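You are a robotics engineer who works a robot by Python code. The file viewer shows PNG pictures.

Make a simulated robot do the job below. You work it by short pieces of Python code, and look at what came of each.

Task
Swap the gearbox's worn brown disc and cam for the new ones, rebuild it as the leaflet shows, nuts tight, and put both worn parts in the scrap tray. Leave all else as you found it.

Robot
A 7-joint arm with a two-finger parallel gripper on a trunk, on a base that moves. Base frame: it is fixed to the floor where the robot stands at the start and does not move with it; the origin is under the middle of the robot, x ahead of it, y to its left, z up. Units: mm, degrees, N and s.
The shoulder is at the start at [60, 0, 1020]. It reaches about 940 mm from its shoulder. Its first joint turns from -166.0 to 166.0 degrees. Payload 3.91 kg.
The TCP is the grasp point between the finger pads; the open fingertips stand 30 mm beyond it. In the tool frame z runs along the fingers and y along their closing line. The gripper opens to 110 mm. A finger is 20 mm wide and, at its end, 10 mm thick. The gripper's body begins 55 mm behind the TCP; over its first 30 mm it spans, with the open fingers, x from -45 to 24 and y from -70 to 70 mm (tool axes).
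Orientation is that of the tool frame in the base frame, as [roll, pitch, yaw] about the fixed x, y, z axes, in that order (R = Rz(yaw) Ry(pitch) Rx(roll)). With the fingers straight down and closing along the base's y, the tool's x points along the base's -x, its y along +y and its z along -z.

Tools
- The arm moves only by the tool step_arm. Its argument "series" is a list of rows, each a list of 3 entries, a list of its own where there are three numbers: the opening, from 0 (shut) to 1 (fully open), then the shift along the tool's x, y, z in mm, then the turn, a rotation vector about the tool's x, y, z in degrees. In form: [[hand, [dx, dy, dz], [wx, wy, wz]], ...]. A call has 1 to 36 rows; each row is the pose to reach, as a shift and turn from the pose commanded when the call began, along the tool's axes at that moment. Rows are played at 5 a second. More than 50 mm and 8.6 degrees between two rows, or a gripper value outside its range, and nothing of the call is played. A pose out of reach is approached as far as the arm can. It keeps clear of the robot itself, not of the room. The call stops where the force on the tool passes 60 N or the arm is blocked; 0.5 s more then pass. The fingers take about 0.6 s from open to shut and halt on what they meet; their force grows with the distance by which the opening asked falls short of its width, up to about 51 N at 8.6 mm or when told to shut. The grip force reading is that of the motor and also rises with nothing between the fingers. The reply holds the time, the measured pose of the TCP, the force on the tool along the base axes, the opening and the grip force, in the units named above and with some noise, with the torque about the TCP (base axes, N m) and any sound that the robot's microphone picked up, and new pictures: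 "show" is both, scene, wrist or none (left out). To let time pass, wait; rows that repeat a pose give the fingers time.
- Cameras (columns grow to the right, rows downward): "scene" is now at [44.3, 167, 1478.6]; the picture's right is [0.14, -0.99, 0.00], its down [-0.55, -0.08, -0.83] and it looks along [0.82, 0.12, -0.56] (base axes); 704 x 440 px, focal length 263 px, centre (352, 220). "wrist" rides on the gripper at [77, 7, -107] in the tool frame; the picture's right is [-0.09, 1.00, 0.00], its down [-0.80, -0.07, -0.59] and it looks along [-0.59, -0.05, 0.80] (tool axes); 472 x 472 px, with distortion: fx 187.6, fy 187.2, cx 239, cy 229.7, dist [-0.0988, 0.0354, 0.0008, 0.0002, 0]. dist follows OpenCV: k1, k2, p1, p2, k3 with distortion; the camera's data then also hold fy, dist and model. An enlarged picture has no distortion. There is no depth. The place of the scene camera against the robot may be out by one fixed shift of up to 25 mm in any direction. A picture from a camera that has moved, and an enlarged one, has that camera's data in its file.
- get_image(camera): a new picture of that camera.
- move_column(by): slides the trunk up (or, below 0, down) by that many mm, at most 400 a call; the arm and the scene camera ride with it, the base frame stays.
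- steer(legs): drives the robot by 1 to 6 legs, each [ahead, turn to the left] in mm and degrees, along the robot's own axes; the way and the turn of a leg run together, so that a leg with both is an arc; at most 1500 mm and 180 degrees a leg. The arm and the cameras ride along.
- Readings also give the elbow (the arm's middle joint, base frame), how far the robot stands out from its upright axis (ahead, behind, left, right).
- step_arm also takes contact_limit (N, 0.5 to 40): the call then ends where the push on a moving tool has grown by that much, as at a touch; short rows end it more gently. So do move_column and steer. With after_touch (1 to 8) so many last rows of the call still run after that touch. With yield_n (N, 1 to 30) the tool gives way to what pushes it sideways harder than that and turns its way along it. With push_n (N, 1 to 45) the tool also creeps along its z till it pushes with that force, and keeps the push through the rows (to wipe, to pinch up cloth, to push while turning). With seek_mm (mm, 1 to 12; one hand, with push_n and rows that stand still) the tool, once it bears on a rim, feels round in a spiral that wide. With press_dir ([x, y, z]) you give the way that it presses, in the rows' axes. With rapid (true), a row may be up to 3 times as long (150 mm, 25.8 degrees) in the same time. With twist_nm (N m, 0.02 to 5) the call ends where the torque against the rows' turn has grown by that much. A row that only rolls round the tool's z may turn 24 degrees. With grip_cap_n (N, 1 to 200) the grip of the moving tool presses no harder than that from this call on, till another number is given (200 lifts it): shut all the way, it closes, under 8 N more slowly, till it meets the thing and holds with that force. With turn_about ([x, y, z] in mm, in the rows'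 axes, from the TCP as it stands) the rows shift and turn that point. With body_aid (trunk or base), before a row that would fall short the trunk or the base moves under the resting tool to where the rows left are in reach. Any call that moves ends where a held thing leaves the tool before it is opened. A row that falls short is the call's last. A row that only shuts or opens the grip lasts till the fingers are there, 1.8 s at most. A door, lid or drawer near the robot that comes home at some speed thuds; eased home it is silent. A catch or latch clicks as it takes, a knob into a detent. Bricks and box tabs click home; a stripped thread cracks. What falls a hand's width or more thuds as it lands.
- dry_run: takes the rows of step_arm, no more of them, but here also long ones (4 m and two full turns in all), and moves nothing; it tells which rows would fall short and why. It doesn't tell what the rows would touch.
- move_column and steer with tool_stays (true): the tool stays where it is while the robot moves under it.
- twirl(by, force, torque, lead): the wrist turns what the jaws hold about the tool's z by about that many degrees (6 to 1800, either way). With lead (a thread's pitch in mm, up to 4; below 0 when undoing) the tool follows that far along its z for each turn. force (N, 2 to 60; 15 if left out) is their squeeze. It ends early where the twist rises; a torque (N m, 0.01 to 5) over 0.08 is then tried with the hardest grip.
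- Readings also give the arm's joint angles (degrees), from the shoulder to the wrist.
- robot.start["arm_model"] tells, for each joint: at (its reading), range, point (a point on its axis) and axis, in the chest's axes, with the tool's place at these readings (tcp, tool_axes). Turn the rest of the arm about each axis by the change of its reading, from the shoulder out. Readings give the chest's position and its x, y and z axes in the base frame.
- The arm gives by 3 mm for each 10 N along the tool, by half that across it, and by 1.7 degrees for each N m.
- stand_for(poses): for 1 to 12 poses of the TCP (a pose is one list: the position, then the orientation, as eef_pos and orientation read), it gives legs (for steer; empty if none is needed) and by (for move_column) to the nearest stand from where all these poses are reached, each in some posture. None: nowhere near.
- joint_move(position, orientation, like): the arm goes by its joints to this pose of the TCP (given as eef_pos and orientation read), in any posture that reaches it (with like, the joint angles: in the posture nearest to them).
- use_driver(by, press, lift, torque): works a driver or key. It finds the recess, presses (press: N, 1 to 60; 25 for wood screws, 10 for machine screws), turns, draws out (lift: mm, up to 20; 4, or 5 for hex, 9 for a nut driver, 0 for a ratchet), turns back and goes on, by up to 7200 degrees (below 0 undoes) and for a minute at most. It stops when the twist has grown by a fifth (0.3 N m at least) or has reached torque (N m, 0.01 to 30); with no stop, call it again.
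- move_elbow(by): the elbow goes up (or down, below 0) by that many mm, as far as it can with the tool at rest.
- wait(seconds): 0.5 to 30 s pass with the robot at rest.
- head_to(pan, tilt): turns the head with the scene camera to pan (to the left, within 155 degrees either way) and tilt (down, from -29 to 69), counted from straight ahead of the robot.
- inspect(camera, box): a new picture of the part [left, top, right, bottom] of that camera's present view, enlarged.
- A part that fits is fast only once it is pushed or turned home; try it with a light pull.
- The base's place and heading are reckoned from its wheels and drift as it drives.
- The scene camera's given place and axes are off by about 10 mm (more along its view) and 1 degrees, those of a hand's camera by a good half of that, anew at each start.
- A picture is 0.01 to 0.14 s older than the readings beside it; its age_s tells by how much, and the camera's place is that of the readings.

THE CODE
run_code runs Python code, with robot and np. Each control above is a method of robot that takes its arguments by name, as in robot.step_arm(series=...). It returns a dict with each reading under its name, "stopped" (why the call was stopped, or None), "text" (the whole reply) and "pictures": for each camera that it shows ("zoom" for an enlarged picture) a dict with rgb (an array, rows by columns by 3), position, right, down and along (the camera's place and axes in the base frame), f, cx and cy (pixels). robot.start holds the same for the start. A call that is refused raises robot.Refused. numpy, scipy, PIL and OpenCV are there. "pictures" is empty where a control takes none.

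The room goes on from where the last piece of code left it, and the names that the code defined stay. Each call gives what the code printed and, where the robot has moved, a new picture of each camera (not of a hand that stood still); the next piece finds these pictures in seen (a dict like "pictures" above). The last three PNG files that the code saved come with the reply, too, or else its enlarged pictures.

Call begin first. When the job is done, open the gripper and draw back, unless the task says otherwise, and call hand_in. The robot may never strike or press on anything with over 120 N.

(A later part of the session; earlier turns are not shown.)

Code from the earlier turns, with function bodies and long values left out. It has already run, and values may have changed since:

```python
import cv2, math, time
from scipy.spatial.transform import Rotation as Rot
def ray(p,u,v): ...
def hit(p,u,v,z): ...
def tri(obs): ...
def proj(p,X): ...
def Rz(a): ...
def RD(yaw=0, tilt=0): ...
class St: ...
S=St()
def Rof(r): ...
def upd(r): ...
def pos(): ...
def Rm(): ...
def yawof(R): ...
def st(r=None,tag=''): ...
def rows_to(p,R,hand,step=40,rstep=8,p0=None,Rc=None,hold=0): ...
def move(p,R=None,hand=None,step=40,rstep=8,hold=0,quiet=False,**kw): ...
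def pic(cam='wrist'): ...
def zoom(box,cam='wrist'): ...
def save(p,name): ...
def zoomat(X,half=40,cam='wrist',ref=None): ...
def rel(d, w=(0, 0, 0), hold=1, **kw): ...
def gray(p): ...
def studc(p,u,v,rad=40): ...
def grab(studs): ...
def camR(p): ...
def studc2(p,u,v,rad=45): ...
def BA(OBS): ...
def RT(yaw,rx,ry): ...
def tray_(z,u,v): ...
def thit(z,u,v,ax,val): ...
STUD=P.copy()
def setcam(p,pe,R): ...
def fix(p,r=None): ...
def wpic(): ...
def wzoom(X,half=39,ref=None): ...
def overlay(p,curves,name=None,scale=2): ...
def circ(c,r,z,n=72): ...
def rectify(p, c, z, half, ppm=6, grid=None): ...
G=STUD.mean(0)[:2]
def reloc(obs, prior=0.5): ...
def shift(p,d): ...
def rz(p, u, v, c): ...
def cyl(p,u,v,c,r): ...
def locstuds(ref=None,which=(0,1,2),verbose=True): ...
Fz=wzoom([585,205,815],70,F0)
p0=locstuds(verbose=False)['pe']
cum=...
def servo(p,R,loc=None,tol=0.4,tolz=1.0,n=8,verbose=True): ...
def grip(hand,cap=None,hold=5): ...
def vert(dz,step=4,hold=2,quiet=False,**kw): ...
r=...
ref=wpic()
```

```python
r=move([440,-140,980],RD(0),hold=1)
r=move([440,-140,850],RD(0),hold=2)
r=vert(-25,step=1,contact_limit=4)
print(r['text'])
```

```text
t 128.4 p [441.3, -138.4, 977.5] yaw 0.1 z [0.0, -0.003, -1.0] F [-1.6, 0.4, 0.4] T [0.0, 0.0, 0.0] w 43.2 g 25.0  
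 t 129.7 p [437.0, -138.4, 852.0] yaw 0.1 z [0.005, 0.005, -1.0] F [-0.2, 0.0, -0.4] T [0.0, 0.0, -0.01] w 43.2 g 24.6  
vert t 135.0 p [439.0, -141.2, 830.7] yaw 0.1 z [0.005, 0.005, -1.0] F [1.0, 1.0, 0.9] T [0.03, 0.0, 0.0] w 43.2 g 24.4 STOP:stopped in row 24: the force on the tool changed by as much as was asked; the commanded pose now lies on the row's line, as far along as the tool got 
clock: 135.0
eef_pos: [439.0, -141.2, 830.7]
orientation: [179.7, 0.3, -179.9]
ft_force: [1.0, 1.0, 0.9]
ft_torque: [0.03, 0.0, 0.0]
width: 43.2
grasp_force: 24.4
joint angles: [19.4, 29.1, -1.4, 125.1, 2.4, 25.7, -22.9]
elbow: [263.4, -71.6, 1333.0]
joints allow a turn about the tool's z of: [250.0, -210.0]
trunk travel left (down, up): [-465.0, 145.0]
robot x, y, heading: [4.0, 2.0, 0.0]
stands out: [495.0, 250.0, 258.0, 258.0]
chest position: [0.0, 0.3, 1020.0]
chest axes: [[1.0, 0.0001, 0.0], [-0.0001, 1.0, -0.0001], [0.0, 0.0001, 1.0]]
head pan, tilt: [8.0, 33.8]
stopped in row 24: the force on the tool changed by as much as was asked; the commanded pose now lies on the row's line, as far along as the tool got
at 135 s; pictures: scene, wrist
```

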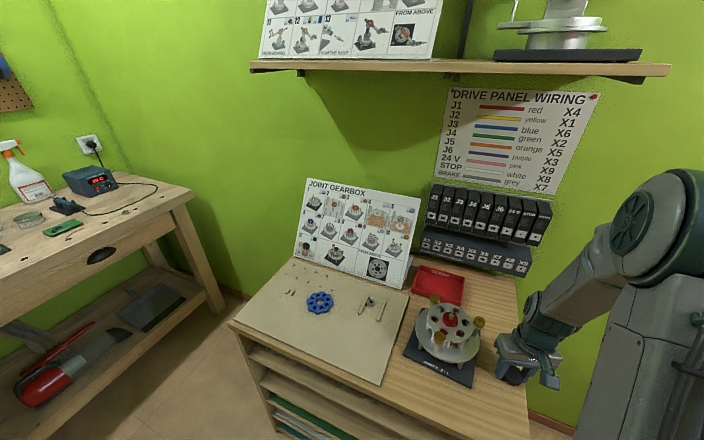

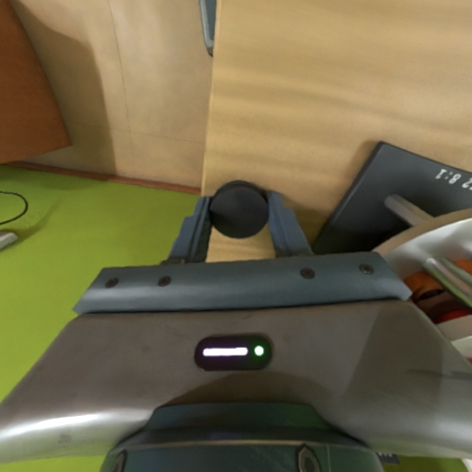

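```python
w=wpic(); print('edge',hit(w,214,0,800),hit(w,203,185,800))
r=vert(6,step=2)
r=move([430,-145,990],RD(0),hold=1)
r=move([412,210,990],RD(0),hold=1)
r=move([412,210,850],RD(0),hold=2)
r=move([412,210,845],RD(0),hold=2)
r=vert(-18,step=1,contact_limit=4)
w=wpic(); print(w['pe'])
```

```text
edge [ 324.02 -143.68  800.  ] [ 419.5  -167.04  800.  ]
vert t 136.1 p [438.3, -140.5, 834.9] yaw 0.1 z [0.003, 0.005, -1.0] F [0.5, -0.6, -1.1] T [0.02, -0.04, 0.0] w 43.2 g 24.2  
 t 137.5 p [431.4, -144.8, 990.8] yaw -0.4 z [-0.002, 0.005, -1.0] F [0.0, 0.9, -0.2] T [0.03, 0.0, 0.0] w 43.2 g 23.9  
 t 139.8 p [411.4, 210.4, 988.4] yaw 0.1 z [-0.002, -0.002, -1.0] F [0.2, -0.4, -0.2] T [0.02, 0.01, 0.02] w 43.2 g 23.9  
 t 141.2 p [410.7, 207.7, 850.1] yaw 0.1 z [0.003, 0.0, -1.0] F [-0.8, 0.7, -1.3] T [0.01, 0.0, -0.02] w 43.2 g 24.6  
 t 141.9 p [412.0, 210.0, 845.1] yaw 0.2 z [0.003, 0.0, -1.0] F [-0.3, 0.4, -0.3] T [0.01, 0.05, 0.0] w 43.2 g 24.5  
vert t 144.4 p [411.9, 211.4, 838.2] yaw 0.1 z [0.003, 0.002, -1.0] F [0.6, 0.2, 0.8] T [0.01, 0.03, 0.01] w 43.2 g 24.3 STOP:stopped in row 10: the force on the tool changed by as much as was asked; the commanded pose now lies on the row's line, as far along as the tool got 
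[412.53 211.77 838.33]
at 144 s; pictures: scene, wrist
```

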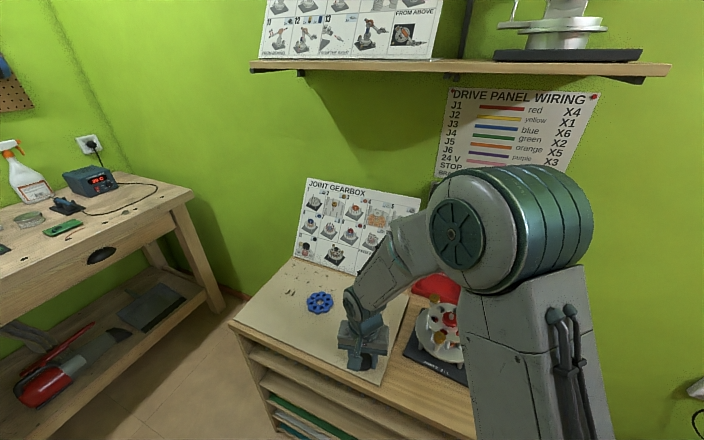

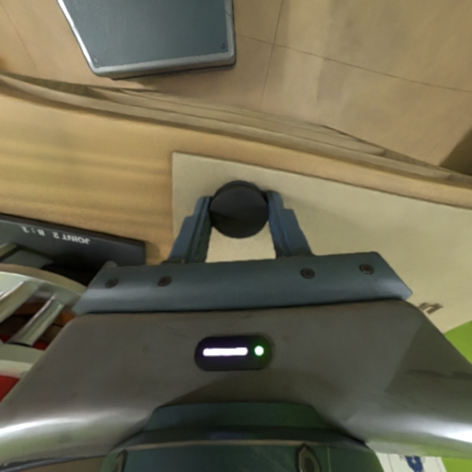

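```python
MAT=808.0
r=grip(0.42,hold=3); r=grip(0.55,hold=3)
w=wpic(); KNOB_set=(w['pe'],w['R'],wzoom([412,211,822],45,w))
r=vert(40,step=15)
r=move([412,210,990],RD(0),hold=0,quiet=True)
r=move([*STUD[0][:2],975],RD(0),hand=0.38,hold=2)
r=move([*STUD[0][:2],950],RD(0),hold=2)
ref=wpic()
for j in range(3): print(proj(ref,STUD[j]))
z=wzoom(STUD[0],39,ref)
```

```text
grip t 145.5 p [411.9, 211.4, 838.3] yaw 0.2 z [-0.003, -0.002, -1.0] F [0.2, 0.5, 0.1] T [0.04, -0.01, 0.0] w 45.9 g 0.2  
grip t 146.5 p [412.0, 211.5, 838.3] yaw 0.2 z [-0.003, -0.002, -1.0] F [-0.2, -0.3, 0.6] T [0.04, 0.06, 0.0] w 60.9 g 0.2  
vert t 147.6 p [413.3, 212.7, 878.7] yaw 0.2 z [-0.003, -0.002, -1.0] F [0.4, 0.3, -0.2] T [0.01, -0.03, -0.04] w 60.9 g 0.0  
 t 150.3 p [440.8, 41.3, 975.3] yaw -0.3 z [0.0, 0.002, -1.0] F [0.7, -0.8, 0.5] T [0.01, -0.01, -0.01] w 41.8 g 0.1  
 t 151.0 p [442.4, 41.4, 950.4] yaw -0.3 z [-0.0, -0.0, -1.0] F [-0.1, 0.2, 0.4] T [0.01, 0.0, -0.01] w 41.8 g 0.2  
[[238.27 200.79]]
[[246.67 284.37]]
[[151.7  255.85]]
at 151 s; pictures: scene, wrist, 430_zoom.png, 436_zoom.png
```

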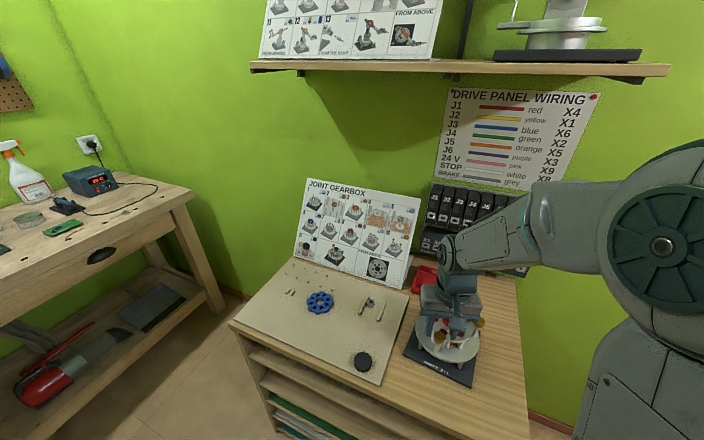

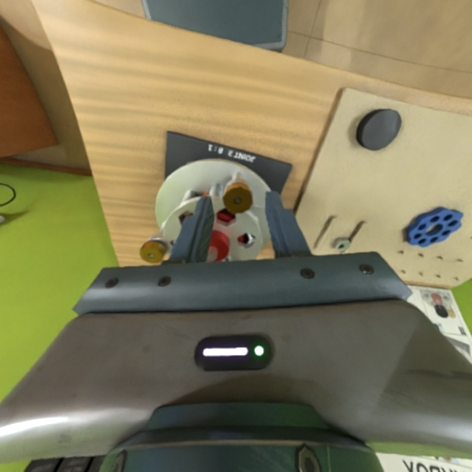

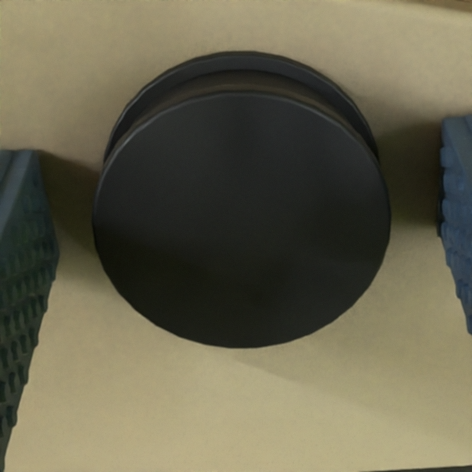

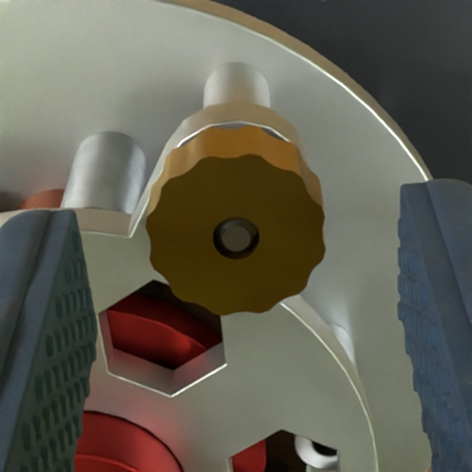

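```python
locA=lambda: locstuds(which=(0,),verbose=False)
ref=locstuds(which=(0,2)); print(ref['pe'])
r=vert(933.0-ref['pe'][2],step=3,contact_limit=6)
ref=servo([*STUD[0][:2],933.0],RD(0),locA,tolz=0.8)
r=grip(0,200,6)
def twist(a,step=4,hold=2,dz=0,quiet=False,**kw):
    n=max(1,int(np.ceil(abs(a)/step)))
    rows=[[S.hand,[0,0,dz*i/n],[0,0,a*i/n]] for i in range(1,n+1)]
    r=upd(robot.step_arm(series=rows+[rows[-1]]*hold,**kw))
    if not quiet or r['stopped']: st(r,'twist')
    return r
z0=wzoom(STUD[0],39)
for i in range(8):
    r=twist(-2,step=2,hold=2)
    if abs(r['ft_torque'][2])>1.2: break
z1=wzoom(STUD[0],39)
```

```text
loc 2 [0.45 0.47 0.11] [[-0.5, -0.8], [0.5, 0.6]]
[443.22  42.27 950.31]
vert t 152.8 p [441.9, 41.0, 932.2] yaw -0.3 z [-0.0, -0.0, -1.0] F [0.6, 0.0, 0.1] T [-0.02, -0.01, 0.02] w 41.8 g 0.0  
servo 5 pe [442.84  40.75 932.89] err [-0.1   0.34  0.11] rot [ 0.1  0.1 -0.3]
grip t 157.9 p [441.2, 40.4, 932.7] yaw 0.5 z [-0.002, -0.0, -1.0] F [0.2, 1.9, 0.2] T [0.03, -0.05, 0.03] w 22.9 g 51.3  
twist t 158.6 p [441.3, 40.4, 932.7] yaw 2.0 z [-0.0, 0.0, -1.0] F [0.6, -0.3, -0.1] T [-0.01, -0.08, -0.07] w 22.9 g 51.4  
twist t 159.3 p [441.3, 40.4, 932.7] yaw 4.1 z [0.0, -0.002, -1.0] F [-0.2, 3.0, 0.7] T [-0.02, -0.01, -0.08] w 22.9 g 50.6  
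twist t 160.0 p [441.3, 40.3, 932.7] yaw 6.1 z [-0.0, 0.002, -1.0] F [-0.5, 2.9, 0.5] T [0.12, 0.01, -0.02] w 22.9 g 51.0  
twist t 160.7 p [441.3, 40.4, 932.7] yaw 8.1 z [0.0, -0.002, -1.0] F [0.0, 3.3, 0.0] T [0.22, -0.03, -0.06] w 22.9 g 50.7  
twist t 161.4 p [441.4, 40.4, 932.7] yaw 10.0 z [0.0, -0.002, -1.0] F [-1.0, 3.8, -0.3] T [0.04, 0.01, -0.05] w 22.9 g 50.9  
twist t 162.1 p [441.4, 40.4, 932.7] yaw 12.0 z [0.0, -0.002, -1.0] F [-0.7, 3.1, 0.5] T [0.0, 0.01, -0.07] w 22.9 g 50.8  
twist t 162.8 p [441.4, 40.4, 932.7] yaw 14.1 z [-0.002, -0.0, -1.0] F [-0.6, 3.3, 0.5] T [-0.01, 0.0, -0.02] w 22.9 g 50.5  
twist t 163.5 p [441.4, 40.3, 932.7] yaw 16.1 z [-0.0, 0.0, -1.0] F [0.4, 3.1, -0.4] T [0.01, 0.02, -0.07] w 22.9 g 51.0
at 164 s; pictures: scene, wrist, 458_zoom.png, 461_zoom.png, 471_zoom.png
```

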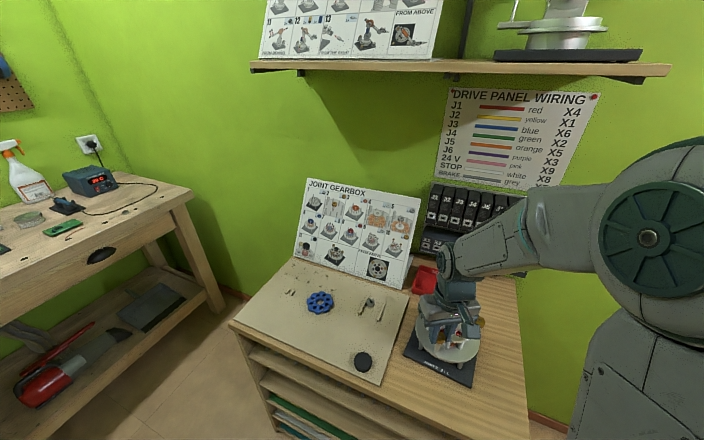

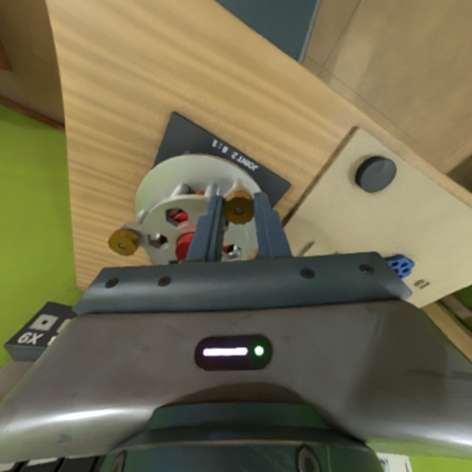

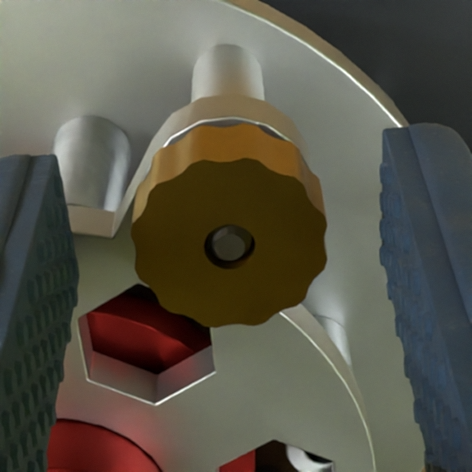

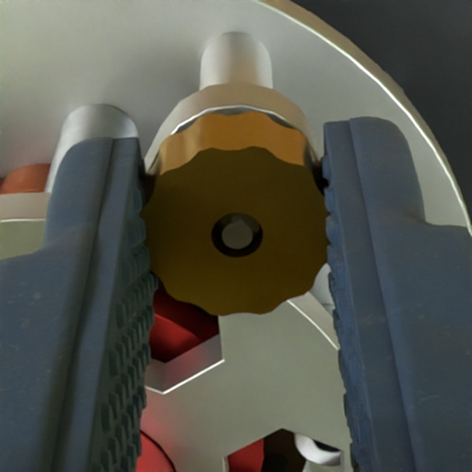

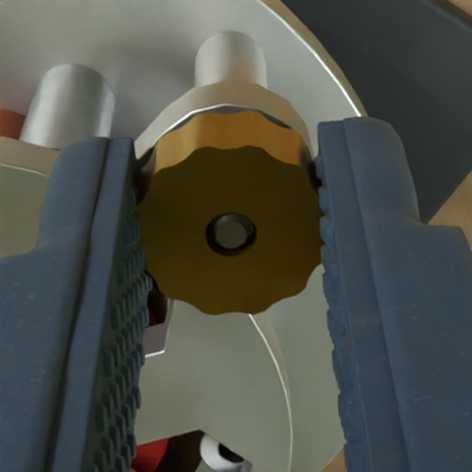

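```python
r=upd(robot.twirl(by=-360,force=20,lead=-1.0)); print(r['text'])
z2=wzoom(STUD[0],39); zs=zoomat(STUD[0],25,'scene')
```

```text
clock: 185.3
eef_pos: [443.0, 40.6, 934.6]
orientation: [179.6, -0.1, 15.9]
ft_force: [0.2, 0.7, -0.1]
mean force: [0.1, 0.22, 0.01]
ft_torque: [0.01, -0.02, 0.02]
width: 37.4
grasp_force: 0.1
joint angles: [46.0, 24.9, 61.8, 125.7, -31.4, 46.2, -159.9]
elbow: [206.1, -104.0, 1361.3]
trunk travel left (down, up): [-465.0, 145.0]
robot x, y, heading: [4.0, 2.0, 0.0]
stands out: [543.0, 250.0, 258.0, 258.0]
chest position: [0.0, 0.3, 1019.9]
chest axes: [[1.0, 0.0, 0.0], [0.0, 1.0, -0.0001], [0.0, 0.0001, 1.0]]
head pan, tilt: [8.0, 33.8]
fingers rolled: -360.0
strokes: 3
at 185 s; pictures: scene, wrist, 475_zoom.png, 477_zoom.png
```

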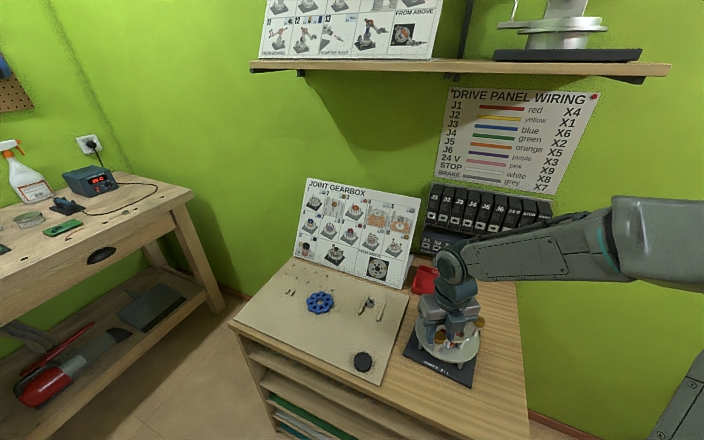

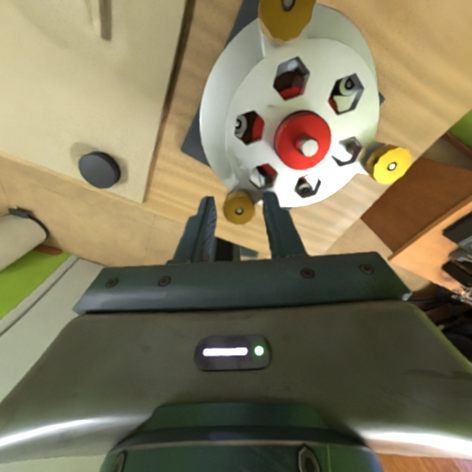

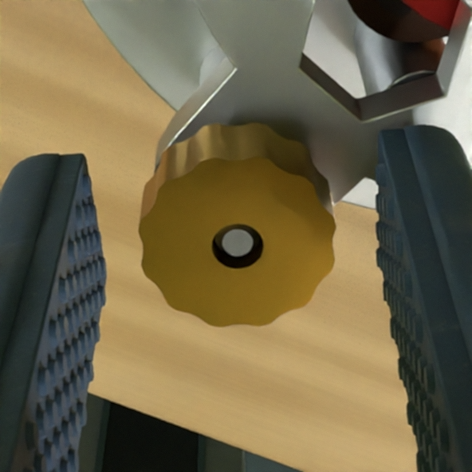

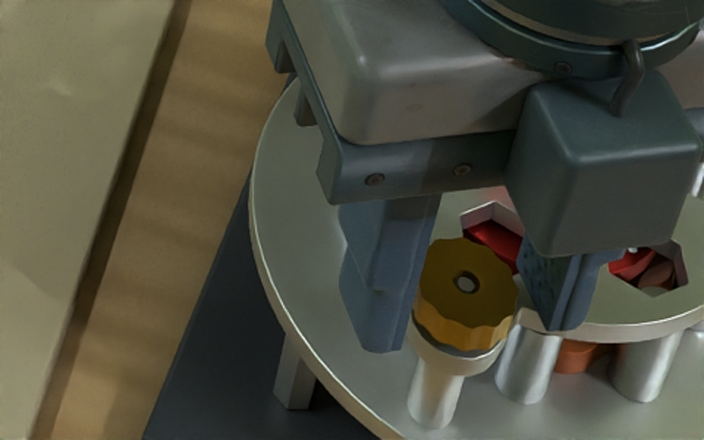

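```python
r=upd(robot.twirl(by=-1440,force=20,lead=-1.0)); print(r['text'])
z2=wzoom(STUD[0],39); zs=zoomat(STUD[0],25,'scene')
```

```text
clock: 252.0
eef_pos: [442.5, 40.2, 938.2]
orientation: [179.7, -0.3, 36.7]
ft_force: [-1.1, 0.3, 0.1]
mean force: [-0.12, 0.17, 0.04]
ft_torque: [-0.01, 0.0, 0.01]
width: 37.4
grasp_force: 0.0
joint angles: [52.7, 31.5, 72.1, 125.6, -40.1, 50.9, -172.4]
elbow: [212.5, -142.7, 1338.3]
trunk travel left (down, up): [-465.0, 145.0]
robot x, y, heading: [4.0, 2.0, 0.0]
stands out: [534.0, 250.0, 258.0, 258.0]
chest position: [0.0, 0.2, 1020.2]
chest axes: [[1.0, 0.0, 0.0], [0.0, 1.0, 0.0], [0.0, 0.0, 1.0]]
head pan, tilt: [8.0, 33.8]
fingers rolled: -920.0
strokes: 6
at 252 s; pictures: scene, wrist, 481_zoom.png, 483_zoom.png
```

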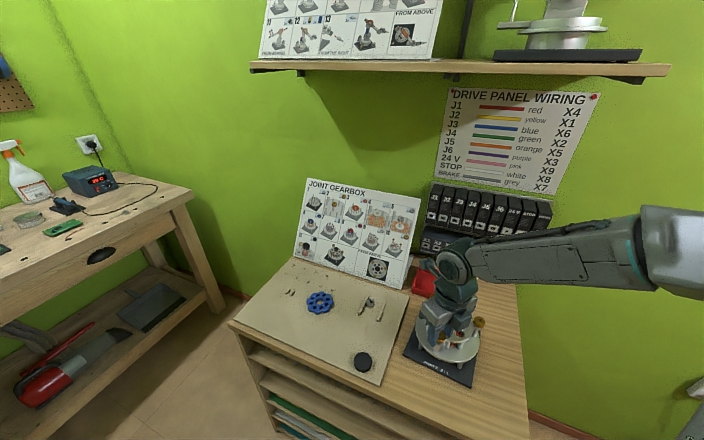

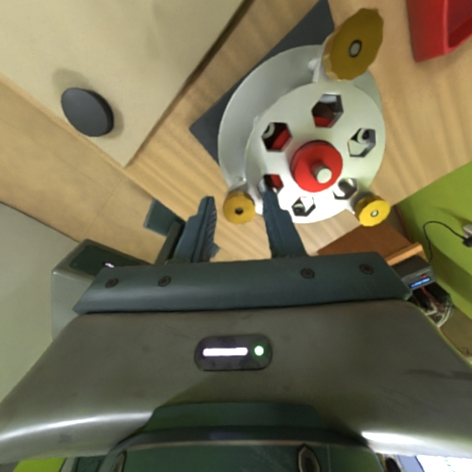

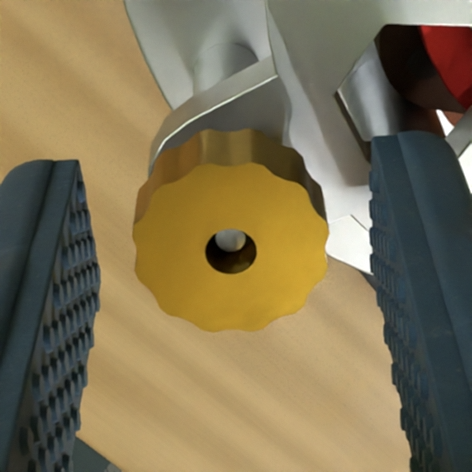

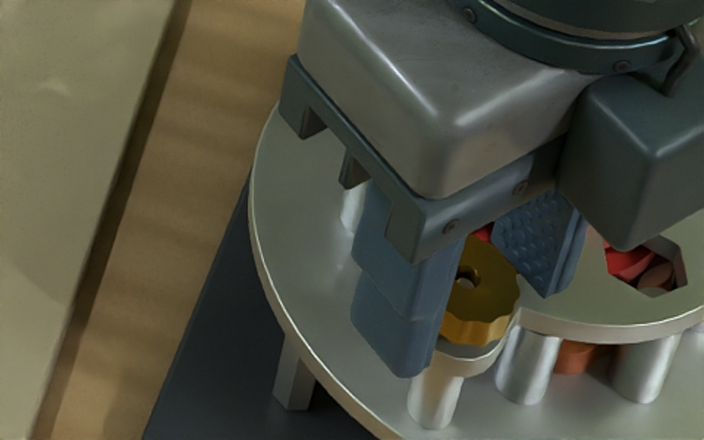

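```python
tot=16+360+920
for i in range(3):
    r=upd(robot.twirl(by=-1440,force=20,lead=-1.0)); st(r); print(r['joint angles'],r['elbow'],r['text'].split('head pan')[1])
    tot-=r.get('fingers rolled',0)
    if r['stopped'] or r['width']<30: break
print(tot,r.keys())
z2=wzoom(STUD[0]+[0,0,8],39); zs=zoomat(STUD[0],25,'scene')
```

```text
t 268.1 p [441.2, 40.6, 942.0] yaw -143.2 z [0.004, 0.003, -1.0] F [-0.4, 0.1, -0.4] T [-0.03, -0.01, -0.02] w 23.4 g 18.2 STOP:it has come off its thread and is still held 
[55.6, 35.1, 77.3, 125.4, -43.5, 54.4, -169.1] [220.0, -165.1, 1324.9] , tilt: [8.0, 33.8]
fingers rolled: -180.0
strokes: 2
stopped: it has come off its thread and is still held
1476.0 dict_keys(['stopped', 'text', 'clock', 'eef_pos', 'orientation', 'ft_force', 'ft_torque', 'width', 'grasp_force', 'joint angles', 'elbow', 'trunk travel left (down, up)', 'robot x, y, heading', 'stands out', 'chest position', 'chest axes', 'head pan, tilt', 'fingers rolled', 'strokes', 'pictures'])
at 268 s; pictures: scene, wrist, 487_zoom.png, 489_zoom.png
```

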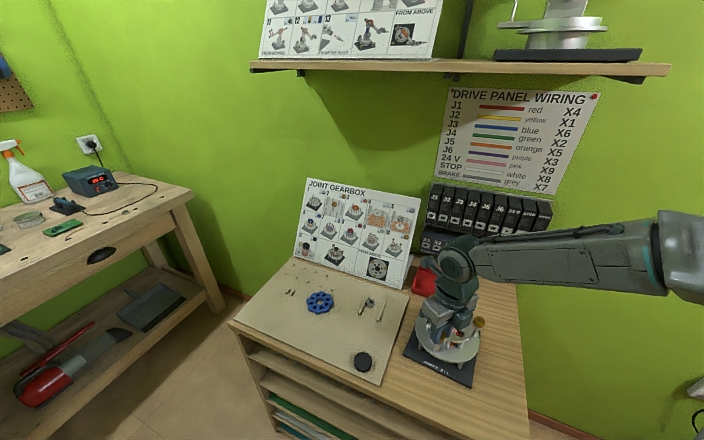

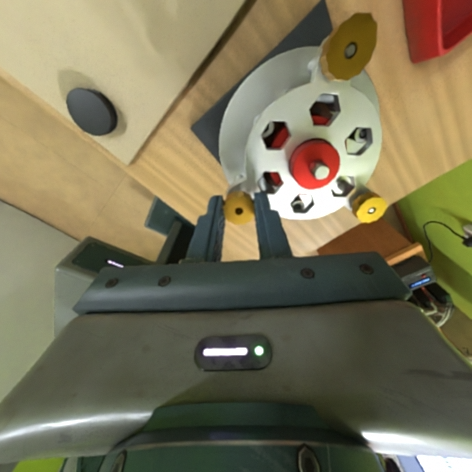

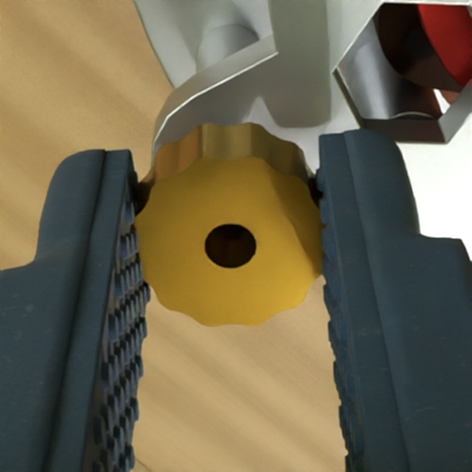

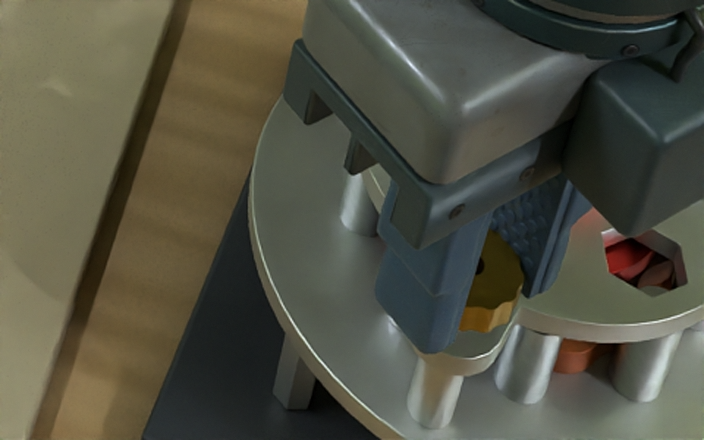

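```python
S.hand=0.0
r=upd(robot.step_arm(series=[[0,[0,0,0],[0,0,0]]]*2,grip_cap_n=20))
r=vert(10,step=2,contact_limit=8)
r=vert(40,step=10)
r=move([470,150,1000],RD(-70),hold=0)
r=move([462,185,1000],RD(0),hold=1); print(r['joint angles'])
def posture(p=None,R=None):
    p=pos() if p is None else np.array(p); R=Rm() if R is None else R
    a=-math.degrees(math.atan2(p[1],p[0]-60))
    like=[a,15,0,110,0,54,yawof(R)+a]
    r=upd(robot.joint_move(position=[float(x) for x in p],orientation=Rot.from_matrix(R).as_euler('xyz',degrees=True).tolist(),like=like))
    st(r,'posture'); print(r['joint angles'],r['elbow']); return r
r=posture([462,185,1000],RD(0))
```

```text
vert t 270.2 p [441.8, 40.4, 951.5] yaw -143.2 z [0.004, 0.003, -1.0] F [-0.6, 0.0, 0.3] T [0.03, 0.03, 0.05] w 23.4 g 18.6  
vert t 271.5 p [441.1, 41.9, 991.2] yaw -143.2 z [0.004, 0.003, -1.0] F [-0.4, -0.1, 0.0] T [0.01, 0.0, -0.01] w 23.4 g 19.0  
 t 273.2 p [455.8, 98.1, 996.0] yaw -104.9 z [0.008, 0.003, -1.0] F [-0.3, -0.3, 0.0] T [-0.01, 0.02, 0.02] w 23.4 g 18.8  
 t 273.7 p [456.1, 98.8, 995.4] yaw -104.9 z [0.008, 0.003, -1.0] F [-0.3, 0.0, -0.5] T [0.03, 0.03, -0.01] w 23.4 g 18.9  
[38.1, 89.3, 118.7, 117.6, -75.6, 114.8, -172.4]
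posture t 280.1 p [461.9, 184.9, 1000.8] yaw 0.4 z [-0.002, 0.002, -1.0] F [0.2, -0.5, 0.1] T [-0.02, -0.02, -0.03] w 23.4 g 18.4  
[-54.5, 17.8, -35.4, 110.4, 12.6, 55.6, 12.9] [161.8, 106.0, 1376.4]
at 280 s; pictures: scene, wrist
```

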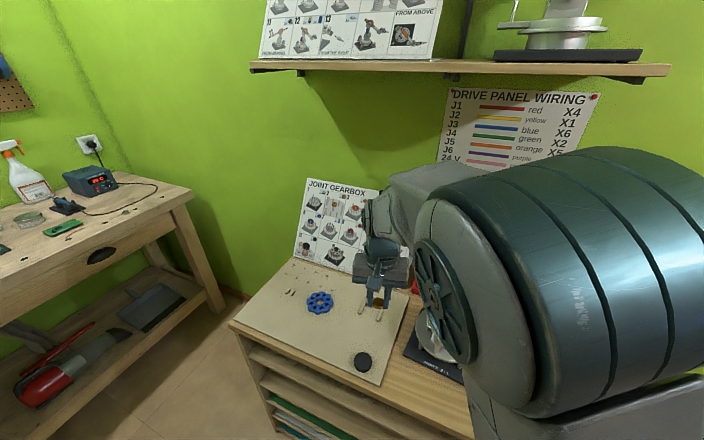

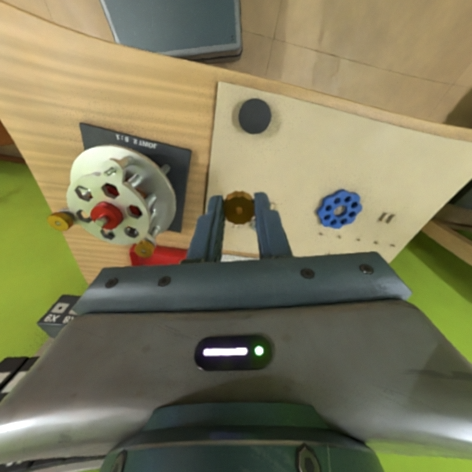

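```python
def yawun():
    j=S.last['joint angles']; est=-j[6]-j[0]+j[2]; y=yawof(Rm())
    return y+360*round((est-y)/360)
def turnto(yaw):
    d=yaw-yawun()
    if abs(d)>20:
        n=int(np.ceil(abs(d)/20)); rows=[[S.hand,[0,0,0],[0,0,-d*i/n]] for i in range(1,n+1)]
        r=upd(robot.step_arm(series=rows+[rows[-1]]))
        if r['stopped']: st(r,'turn'); raise RuntimeError('stopped')
def chk(r):
    if r['stopped']: raise RuntimeError(r['stopped'])
    return r
def travel(xy,yaw,z,zsafe=990,hand=None):
    p=pos()
    if p[2]<zsafe-3: chk(move([p[0],p[1],zsafe],Rm(),quiet=True,hold=0))
    if abs(yaw-yawun())>100: turnto(yaw)
    chk(move([xy[0],xy[1],max(zsafe,z)],RD(yaw),hand=hand,hold=2,quiet=True))
    if z<zsafe: chk(move([xy[0],xy[1],z],RD(yaw),hold=2,quiet=True))
    chk(move([xy[0],xy[1],z],RD(yaw),hold=2))
def setdown(zexp,open_to,lim=3):
    r=vert(zexp-4-pos()[2],step=1,contact_limit=lim)
    w=wpic(); print('set at',w['pe'])
    grip(min(1,(S.last['width']+5)/110),hold=3); grip(open_to,hold=2)
    return w
travel([462,185],0,848)
w=setdown(839,0.36); NUTS={'A':w}
NUTS['Az']=wzoom([462,185,820],39)
r=vert(30,step=15)
travel(STUD[2],0,950,hand=0.38)
ref=locstuds(which=(2,)); z=wzoom(STUD[2],39,ref)
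```

```text
t 282.9 p [461.8, 185.0, 849.0] yaw -0.1 z [-0.002, -0.01, -1.0] F [0.7, 0.0, -1.1] T [0.0, -0.02, -0.01] w 23.4 g 18.7  
vert t 285.6 p [464.0, 185.4, 839.6] yaw -0.2 z [-0.004, -0.009, -1.0] F [-1.2, 0.0, 0.1] T [0.03, 0.01, 0.01] w 23.4 g 18.5 STOP:stopped in row 11: the force on the tool changed by as much as was asked; the commanded pose now lies on the row's line, as far along as the tool got 
set at [463.98 185.3  839.6 ]
grip t 286.6 p [464.1, 185.6, 839.4] yaw -0.2 z [-0.004, -0.009, -1.0] F [0.6, 0.3, -0.3] T [0.01, 0.03, 0.0] w 28.6 g 0.0  
grip t 287.4 p [464.1, 185.7, 839.3] yaw -0.2 z [-0.004, -0.01, -1.0] F [0.0, 0.6, 0.2] T [-0.01, -0.01, 0.01] w 39.5 g 0.0  
vert t 288.3 p [462.5, 185.5, 871.1] yaw -0.2 z [-0.004, -0.01, -1.0] F [0.0, -0.7, -1.1] T [0.02, 0.01, 0.0] w 39.5 g 0.2  
 t 292.6 p [500.4, -57.6, 950.1] yaw -0.2 z [0.002, -0.002, -1.0] F [-0.5, -0.2, 0.9] T [-0.02, 0.04, 0.0] w 41.7 g 0.1  
loc 1 [0.48 0.48 0.23] [[0.1, 0.1]]
at 293 s; pictures: scene, wrist, 506_zoom.png, 513_zoom.png, 514_zoom.png
```

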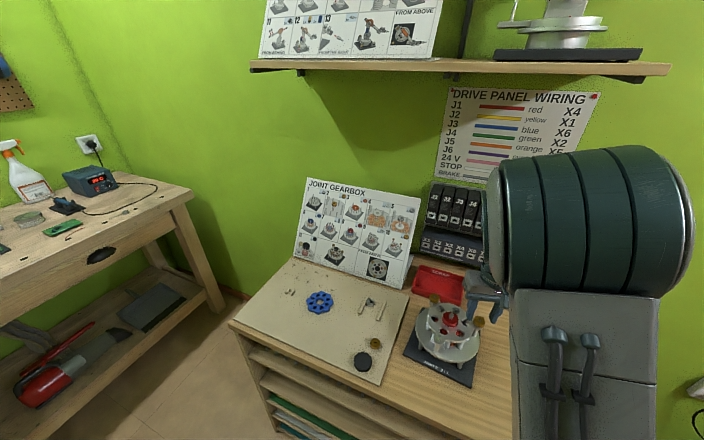

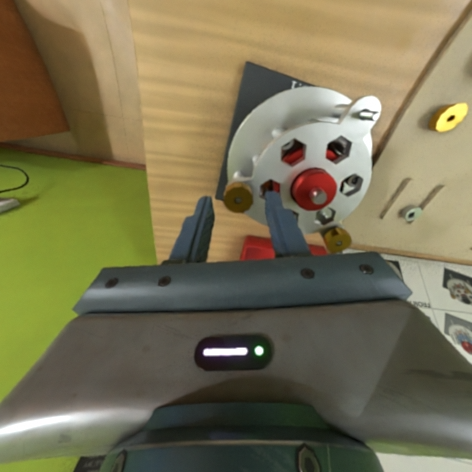

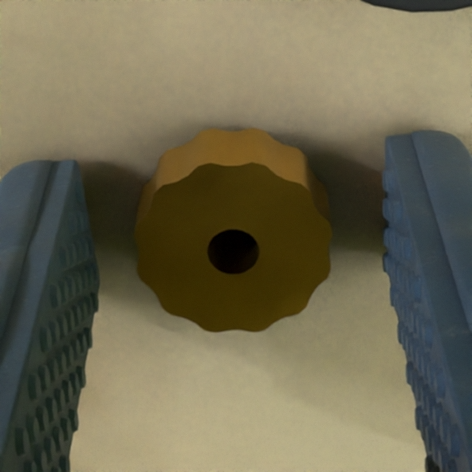

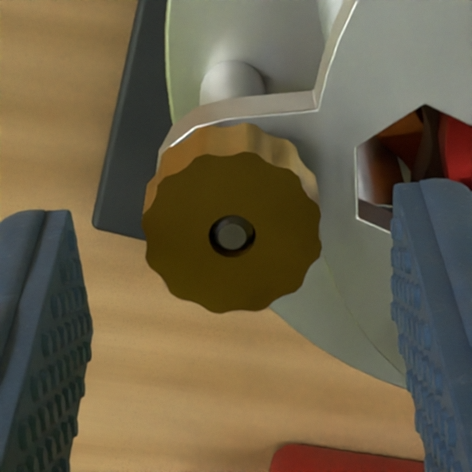

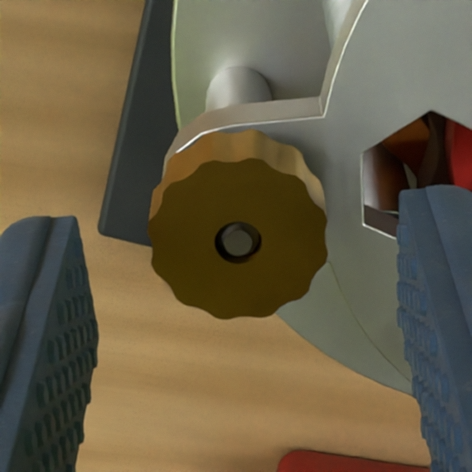

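```python
def undo(j):
    loc=lambda: locstuds(which=(j,),verbose=False)
    ref=loc()
    chk(vert(933.0-ref['pe'][2],step=3,contact_limit=6))
    ref=servo([*STUD[j][:2],933.0],RD(0),loc,tolz=0.8)
    tot=0
    for i in range(4):
        r=upd(robot.twirl(by=-1600,force=20,lead=-1.0)); st(r); print(r['joint angles'],r['elbow'],r.get('fingers rolled'))
        tot-=r.get('fingers rolled',0)
        if r['stopped'] or r['width']<30: break
    print('total',tot)
    return r
r=undo(2)
z2=wzoom(STUD[2]+[0,0,8],39)
```

```text
vert t 294.4 p [498.9, -59.3, 931.8] yaw -0.1 z [0.002, -0.003, -1.0] F [0.5, 0.7, 0.5] T [0.01, 0.01, 0.03] w 41.7 g 0.0  
servo 0 pe [499.9  -58.3  932.35] err [-0.01  0.28  0.65] rot [0.2 0.1 0.1]
 t 362.8 p [499.7, -58.6, 935.1] yaw -159.3 z [0.002, -0.007, -1.0] F [0.2, -0.6, 0.1] T [0.01, -0.03, -0.01] w 37.3 g 0.0  
[56.2, 36.0, 63.7, 114.7, -40.5, 54.9, -172.4] [219.6, -176.8, 1319.1] -921.0
 t 403.2 p [499.9, -58.4, 942.2] yaw -158.8 z [0.007, -0.003, -1.0] F [-0.6, -1.0, -0.8] T [0.02, 0.0, 0.02] w 23.6 g 18.9 STOP:it has come off its thread and is still held 
[59.8, 39.4, 70.0, 114.4, -44.6, 58.7, -169.4] [219.6, -201.3, 1306.8] -540.0
total 1461.0
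at 403 s; pictures: scene, wrist, 517_zoom.png, 520_zoom.png, 524_zoom.png
```

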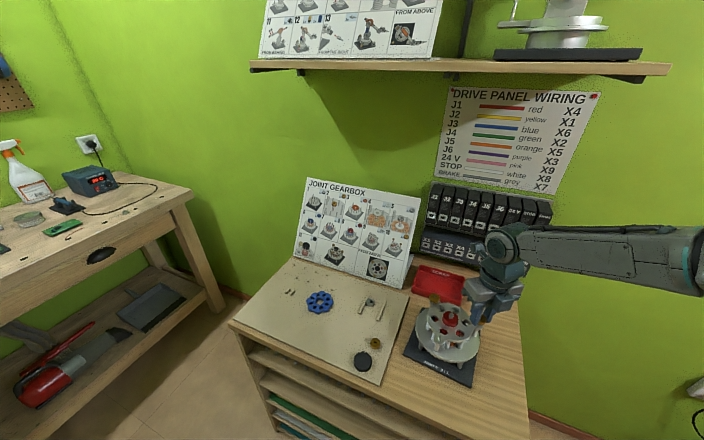

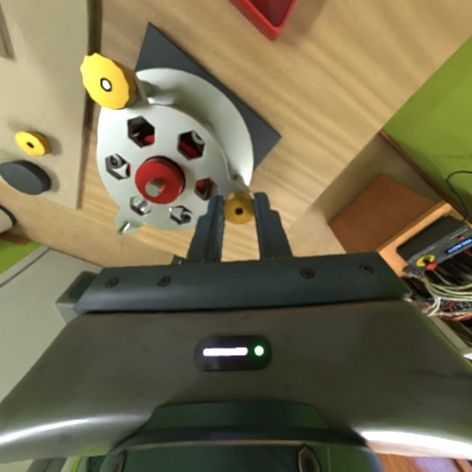

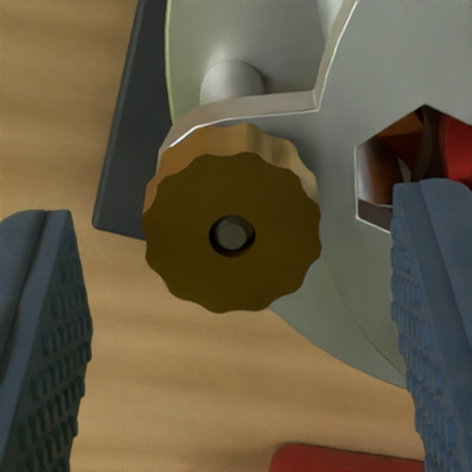

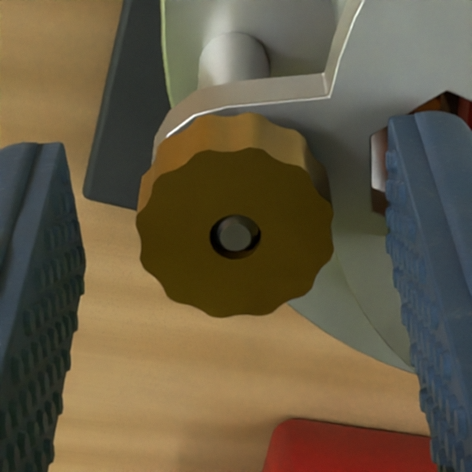

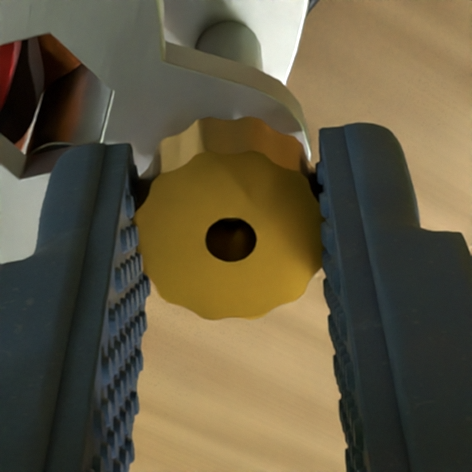

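```python
def nut_away(name,xy):
    S.hand=0.0
    upd(robot.step_arm(series=[[0,[0,0,0],[0,0,0]]]*2,grip_cap_n=20))
    chk(vert(10,step=2,contact_limit=8)); chk(vert(45,step=12))
    print('unwrapped yaw',yawun())
    turnto(0); print(S.last['joint angles'])
    travel(xy,0,848); print(S.last['joint angles'])
    w=setdown(839,0.36); NUTS[name]=w; NUTS[name+'z']=wzoom([*xy,820],39)
    chk(vert(30,step=15))
nut_away('C',[496,180])
travel(STUD[1],0,950,hand=0.38)
r=undo(1)
z2=wzoom(STUD[1]+[0,0,8],39)
```

```text
vert t 405.3 p [498.9, -58.7, 951.6] yaw -158.8 z [0.007, -0.003, -1.0] F [0.4, 0.5, -0.7] T [-0.01, -0.01, 0.01] w 23.6 g 19.3  
vert t 406.6 p [499.2, -58.4, 997.4] yaw -158.7 z [0.009, -0.004, -1.0] F [-0.5, -0.9, -0.1] T [-0.04, -0.02, 0.0] w 23.6 g 19.2  
unwrapped yaw 201.29860372525636
[39.2, 18.3, 38.1, 110.7, -14.2, 55.2, 5.5]
 t 413.6 p [496.0, 181.9, 848.6] yaw 0.0 z [-0.005, -0.003, -1.0] F [-0.5, -0.4, 0.0] T [0.0, 0.03, -0.01] w 23.6 g 19.6  
[3.3, 37.9, 33.2, 111.2, -31.4, 40.6, 49.1]
vert t 416.3 p [496.7, 184.1, 841.5] yaw 0.0 z [-0.005, -0.003, -1.0] F [0.0, -0.1, 1.1] T [-0.02, 0.01, 0.03] w 23.6 g 19.9 STOP:stopped in row 11: the force on the tool changed by as much as was asked; the commanded pose now lies on the row's line, as far along as the tool got 
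set at [496.7  183.97 841.41]
grip t 417.3 p [496.7, 184.3, 841.4] yaw 0.0 z [-0.005, -0.003, -1.0] F [-0.1, 0.9, -0.2] T [0.02, -0.03, 0.02] w 28.7 g 0.0  
grip t 418.5 p [496.8, 184.4, 841.3] yaw 0.0 z [-0.005, -0.003, -1.0] F [-0.3, -0.2, -0.6] T [0.0, 0.03, 0.01] w 39.3 g 0.1  
vert t 419.4 p [497.5, 183.0, 871.2] yaw 0.0 z [-0.005, -0.003, -1.0] F [0.5, 0.2, 0.1] T [0.0, 0.04, -0.01] w 39.3 g 0.1  
 t 423.2 p [556.7, 41.0, 949.5] yaw 0.1 z [-0.003, -0.0, -1.0] F [0.8, 0.6, -0.9] T [0.0, -0.03, 0.0] w 41.5 g 0.1  
vert t 425.0 p [555.4, 42.8, 932.3] yaw 0.1 z [-0.003, -0.0, -1.0] F [-1.2, 0.1, 0.8] T [-0.01, 0.02, 0.02] w 41.5 g 0.0  
servo 7 pe [557.14  40.75 933.8 ] err [ 0.04  0.28 -0.8 ] rot [ 0.1 -0.2 -0.3]
 t 501.6 p [557.4, 41.4, 937.3] yaw -149.5 z [-0.002, -0.011, -1.0] F [-0.5, -1.2, 0.7] T [-0.01, -0.02, -0.02] w 37.3 g 0.0  
[36.6, 41.4, 58.9, 103.0, -41.4, 60.3, -172.2] [292.7, -130.8, 1291.6] -1110.0
 t 529.8 p [556.0, 41.4, 943.3] yaw -149.3 z [0.0, -0.014, -1.0] F [-0.3, -0.5, -0.4] T [0.01, 0.03, 0.02] w 23.2 g 19.7 STOP:it has come off its thread and is still held 
[38.9, 43.2, 63.3, 102.8, -44.3, 63.0, -170.2] [293.2, -143.4, 1286.1] -360.0
total 1470.0
at 530 s; pictures: scene, wrist, 566_zoom.png, 569_zoom.png, 573_zoom.png
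```

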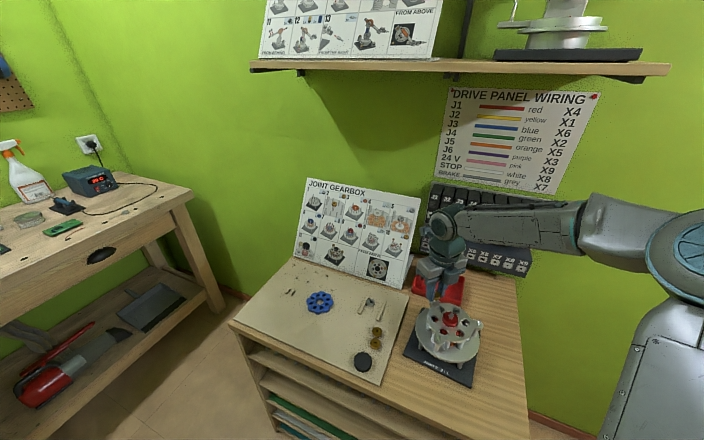

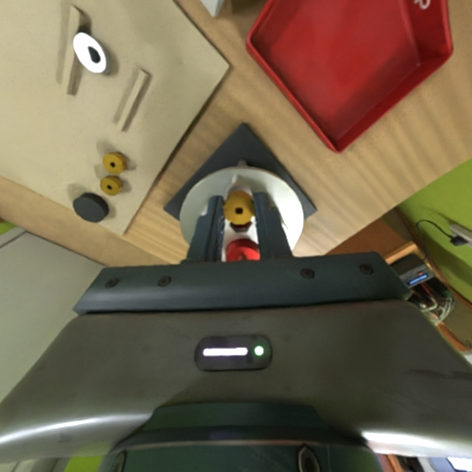

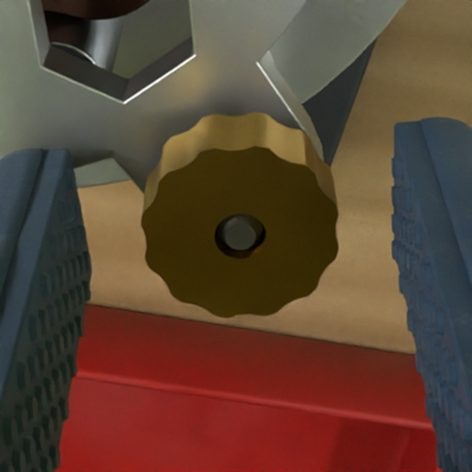

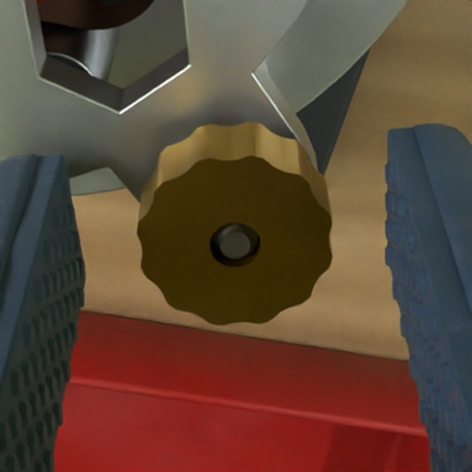

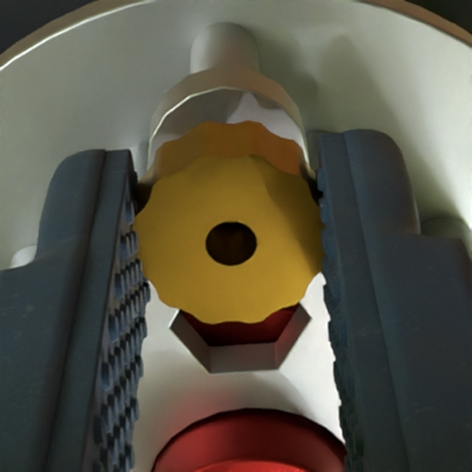

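```python
print([hit(fix(Fz) if 0 else Fz,u,v,814) for u,v in [(150,90),(330,127),(143,310),(292,335)]])
nut_away('B',[510,222])
travel([540,8],0,1000,hand=1.0)
r=posture([540,8,1000],RD(0))
ref=wpic()
zz=[wzoom(STUD[j],39,ref) for j in range(3)]
save(np.hstack([overlay(z,[STUD[j][None],circ(STUD[j],3,911)],scale=1) for j,z in enumerate(zz)]),'studs.png')
```

```text
[array([537.45, 184.49, 814.  ]), array([551.57, 238.01, 814.  ]), array([604.53, 167.34, 814.  ]), array([618.86, 221.44, 814.  ])]
vert t 532.0 p [556.9, 40.7, 953.0] yaw -149.3 z [0.0, -0.014, -1.0] F [0.6, -1.0, 0.3] T [0.02, 0.01, -0.03] w 23.2 g 19.8  
vert t 533.3 p [558.2, 41.4, 998.3] yaw -149.3 z [0.0, -0.014, -1.0] F [-0.7, -0.1, -1.3] T [-0.01, 0.01, -0.01] w 23.2 g 19.7  
unwrapped yaw 210.7024435012704
[16.4, 24.8, 27.9, 99.4, -14.2, 59.2, 16.8]
 t 539.9 p [511.3, 220.9, 847.5] yaw -0.1 z [-0.002, 0.0, -1.0] F [0.0, -0.2, 0.4] T [-0.03, -0.06, 0.02] w 23.2 g 20.1  
[-7.4, 38.8, 24.6, 105.4, -23.4, 40.9, 45.2]
vert t 541.9 p [510.8, 219.8, 842.0] yaw -0.1 z [-0.002, 0.0, -1.0] F [-0.8, 0.0, 0.6] T [-0.01, 0.0, -0.01] w 23.2 g 20.0 STOP:stopped in row 7: the force on the tool changed by as much as was asked; the commanded pose now lies on the row's line, as far along as the tool got 
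set at [511.34 220.29 841.83]
grip t 542.6 p [510.8, 220.2, 841.7] yaw 0.5 z [0.0, -0.0, -1.0] F [-0.4, -0.1, 0.4] T [0.01, 0.0, 0.03] w 28.0 g 0.0  
grip t 543.4 p [510.9, 220.3, 841.5] yaw 0.5 z [0.0, -0.0, -1.0] F [0.8, -0.5, -0.1] T [0.04, -0.02, -0.01] w 39.2 g 0.0  
vert t 544.3 p [508.7, 221.3, 871.7] yaw 0.5 z [0.0, -0.0, -1.0] F [0.0, 0.4, 0.5] T [0.01, -0.03, -0.03] w 39.2 g 0.0  
 t 547.8 p [539.6, 8.1, 998.6] yaw -0.1 z [0.002, -0.005, -1.0] F [0.2, -1.0, -0.2] T [0.0, -0.01, 0.01] w 109.7 g 0.0  
posture t 549.3 p [540.1, 6.4, 999.9] yaw -0.1 z [-0.003, 0.002, -1.0] F [0.0, -0.6, 0.0] T [-0.03, 0.0, -0.05] w 109.7 g 0.1  
[-0.8, 20.2, 0.1, 102.7, 0.1, 57.3, 0.8] [229.1, 2.2, 1360.9]
at 549 s; pictures: scene, wrist, studs.png
```

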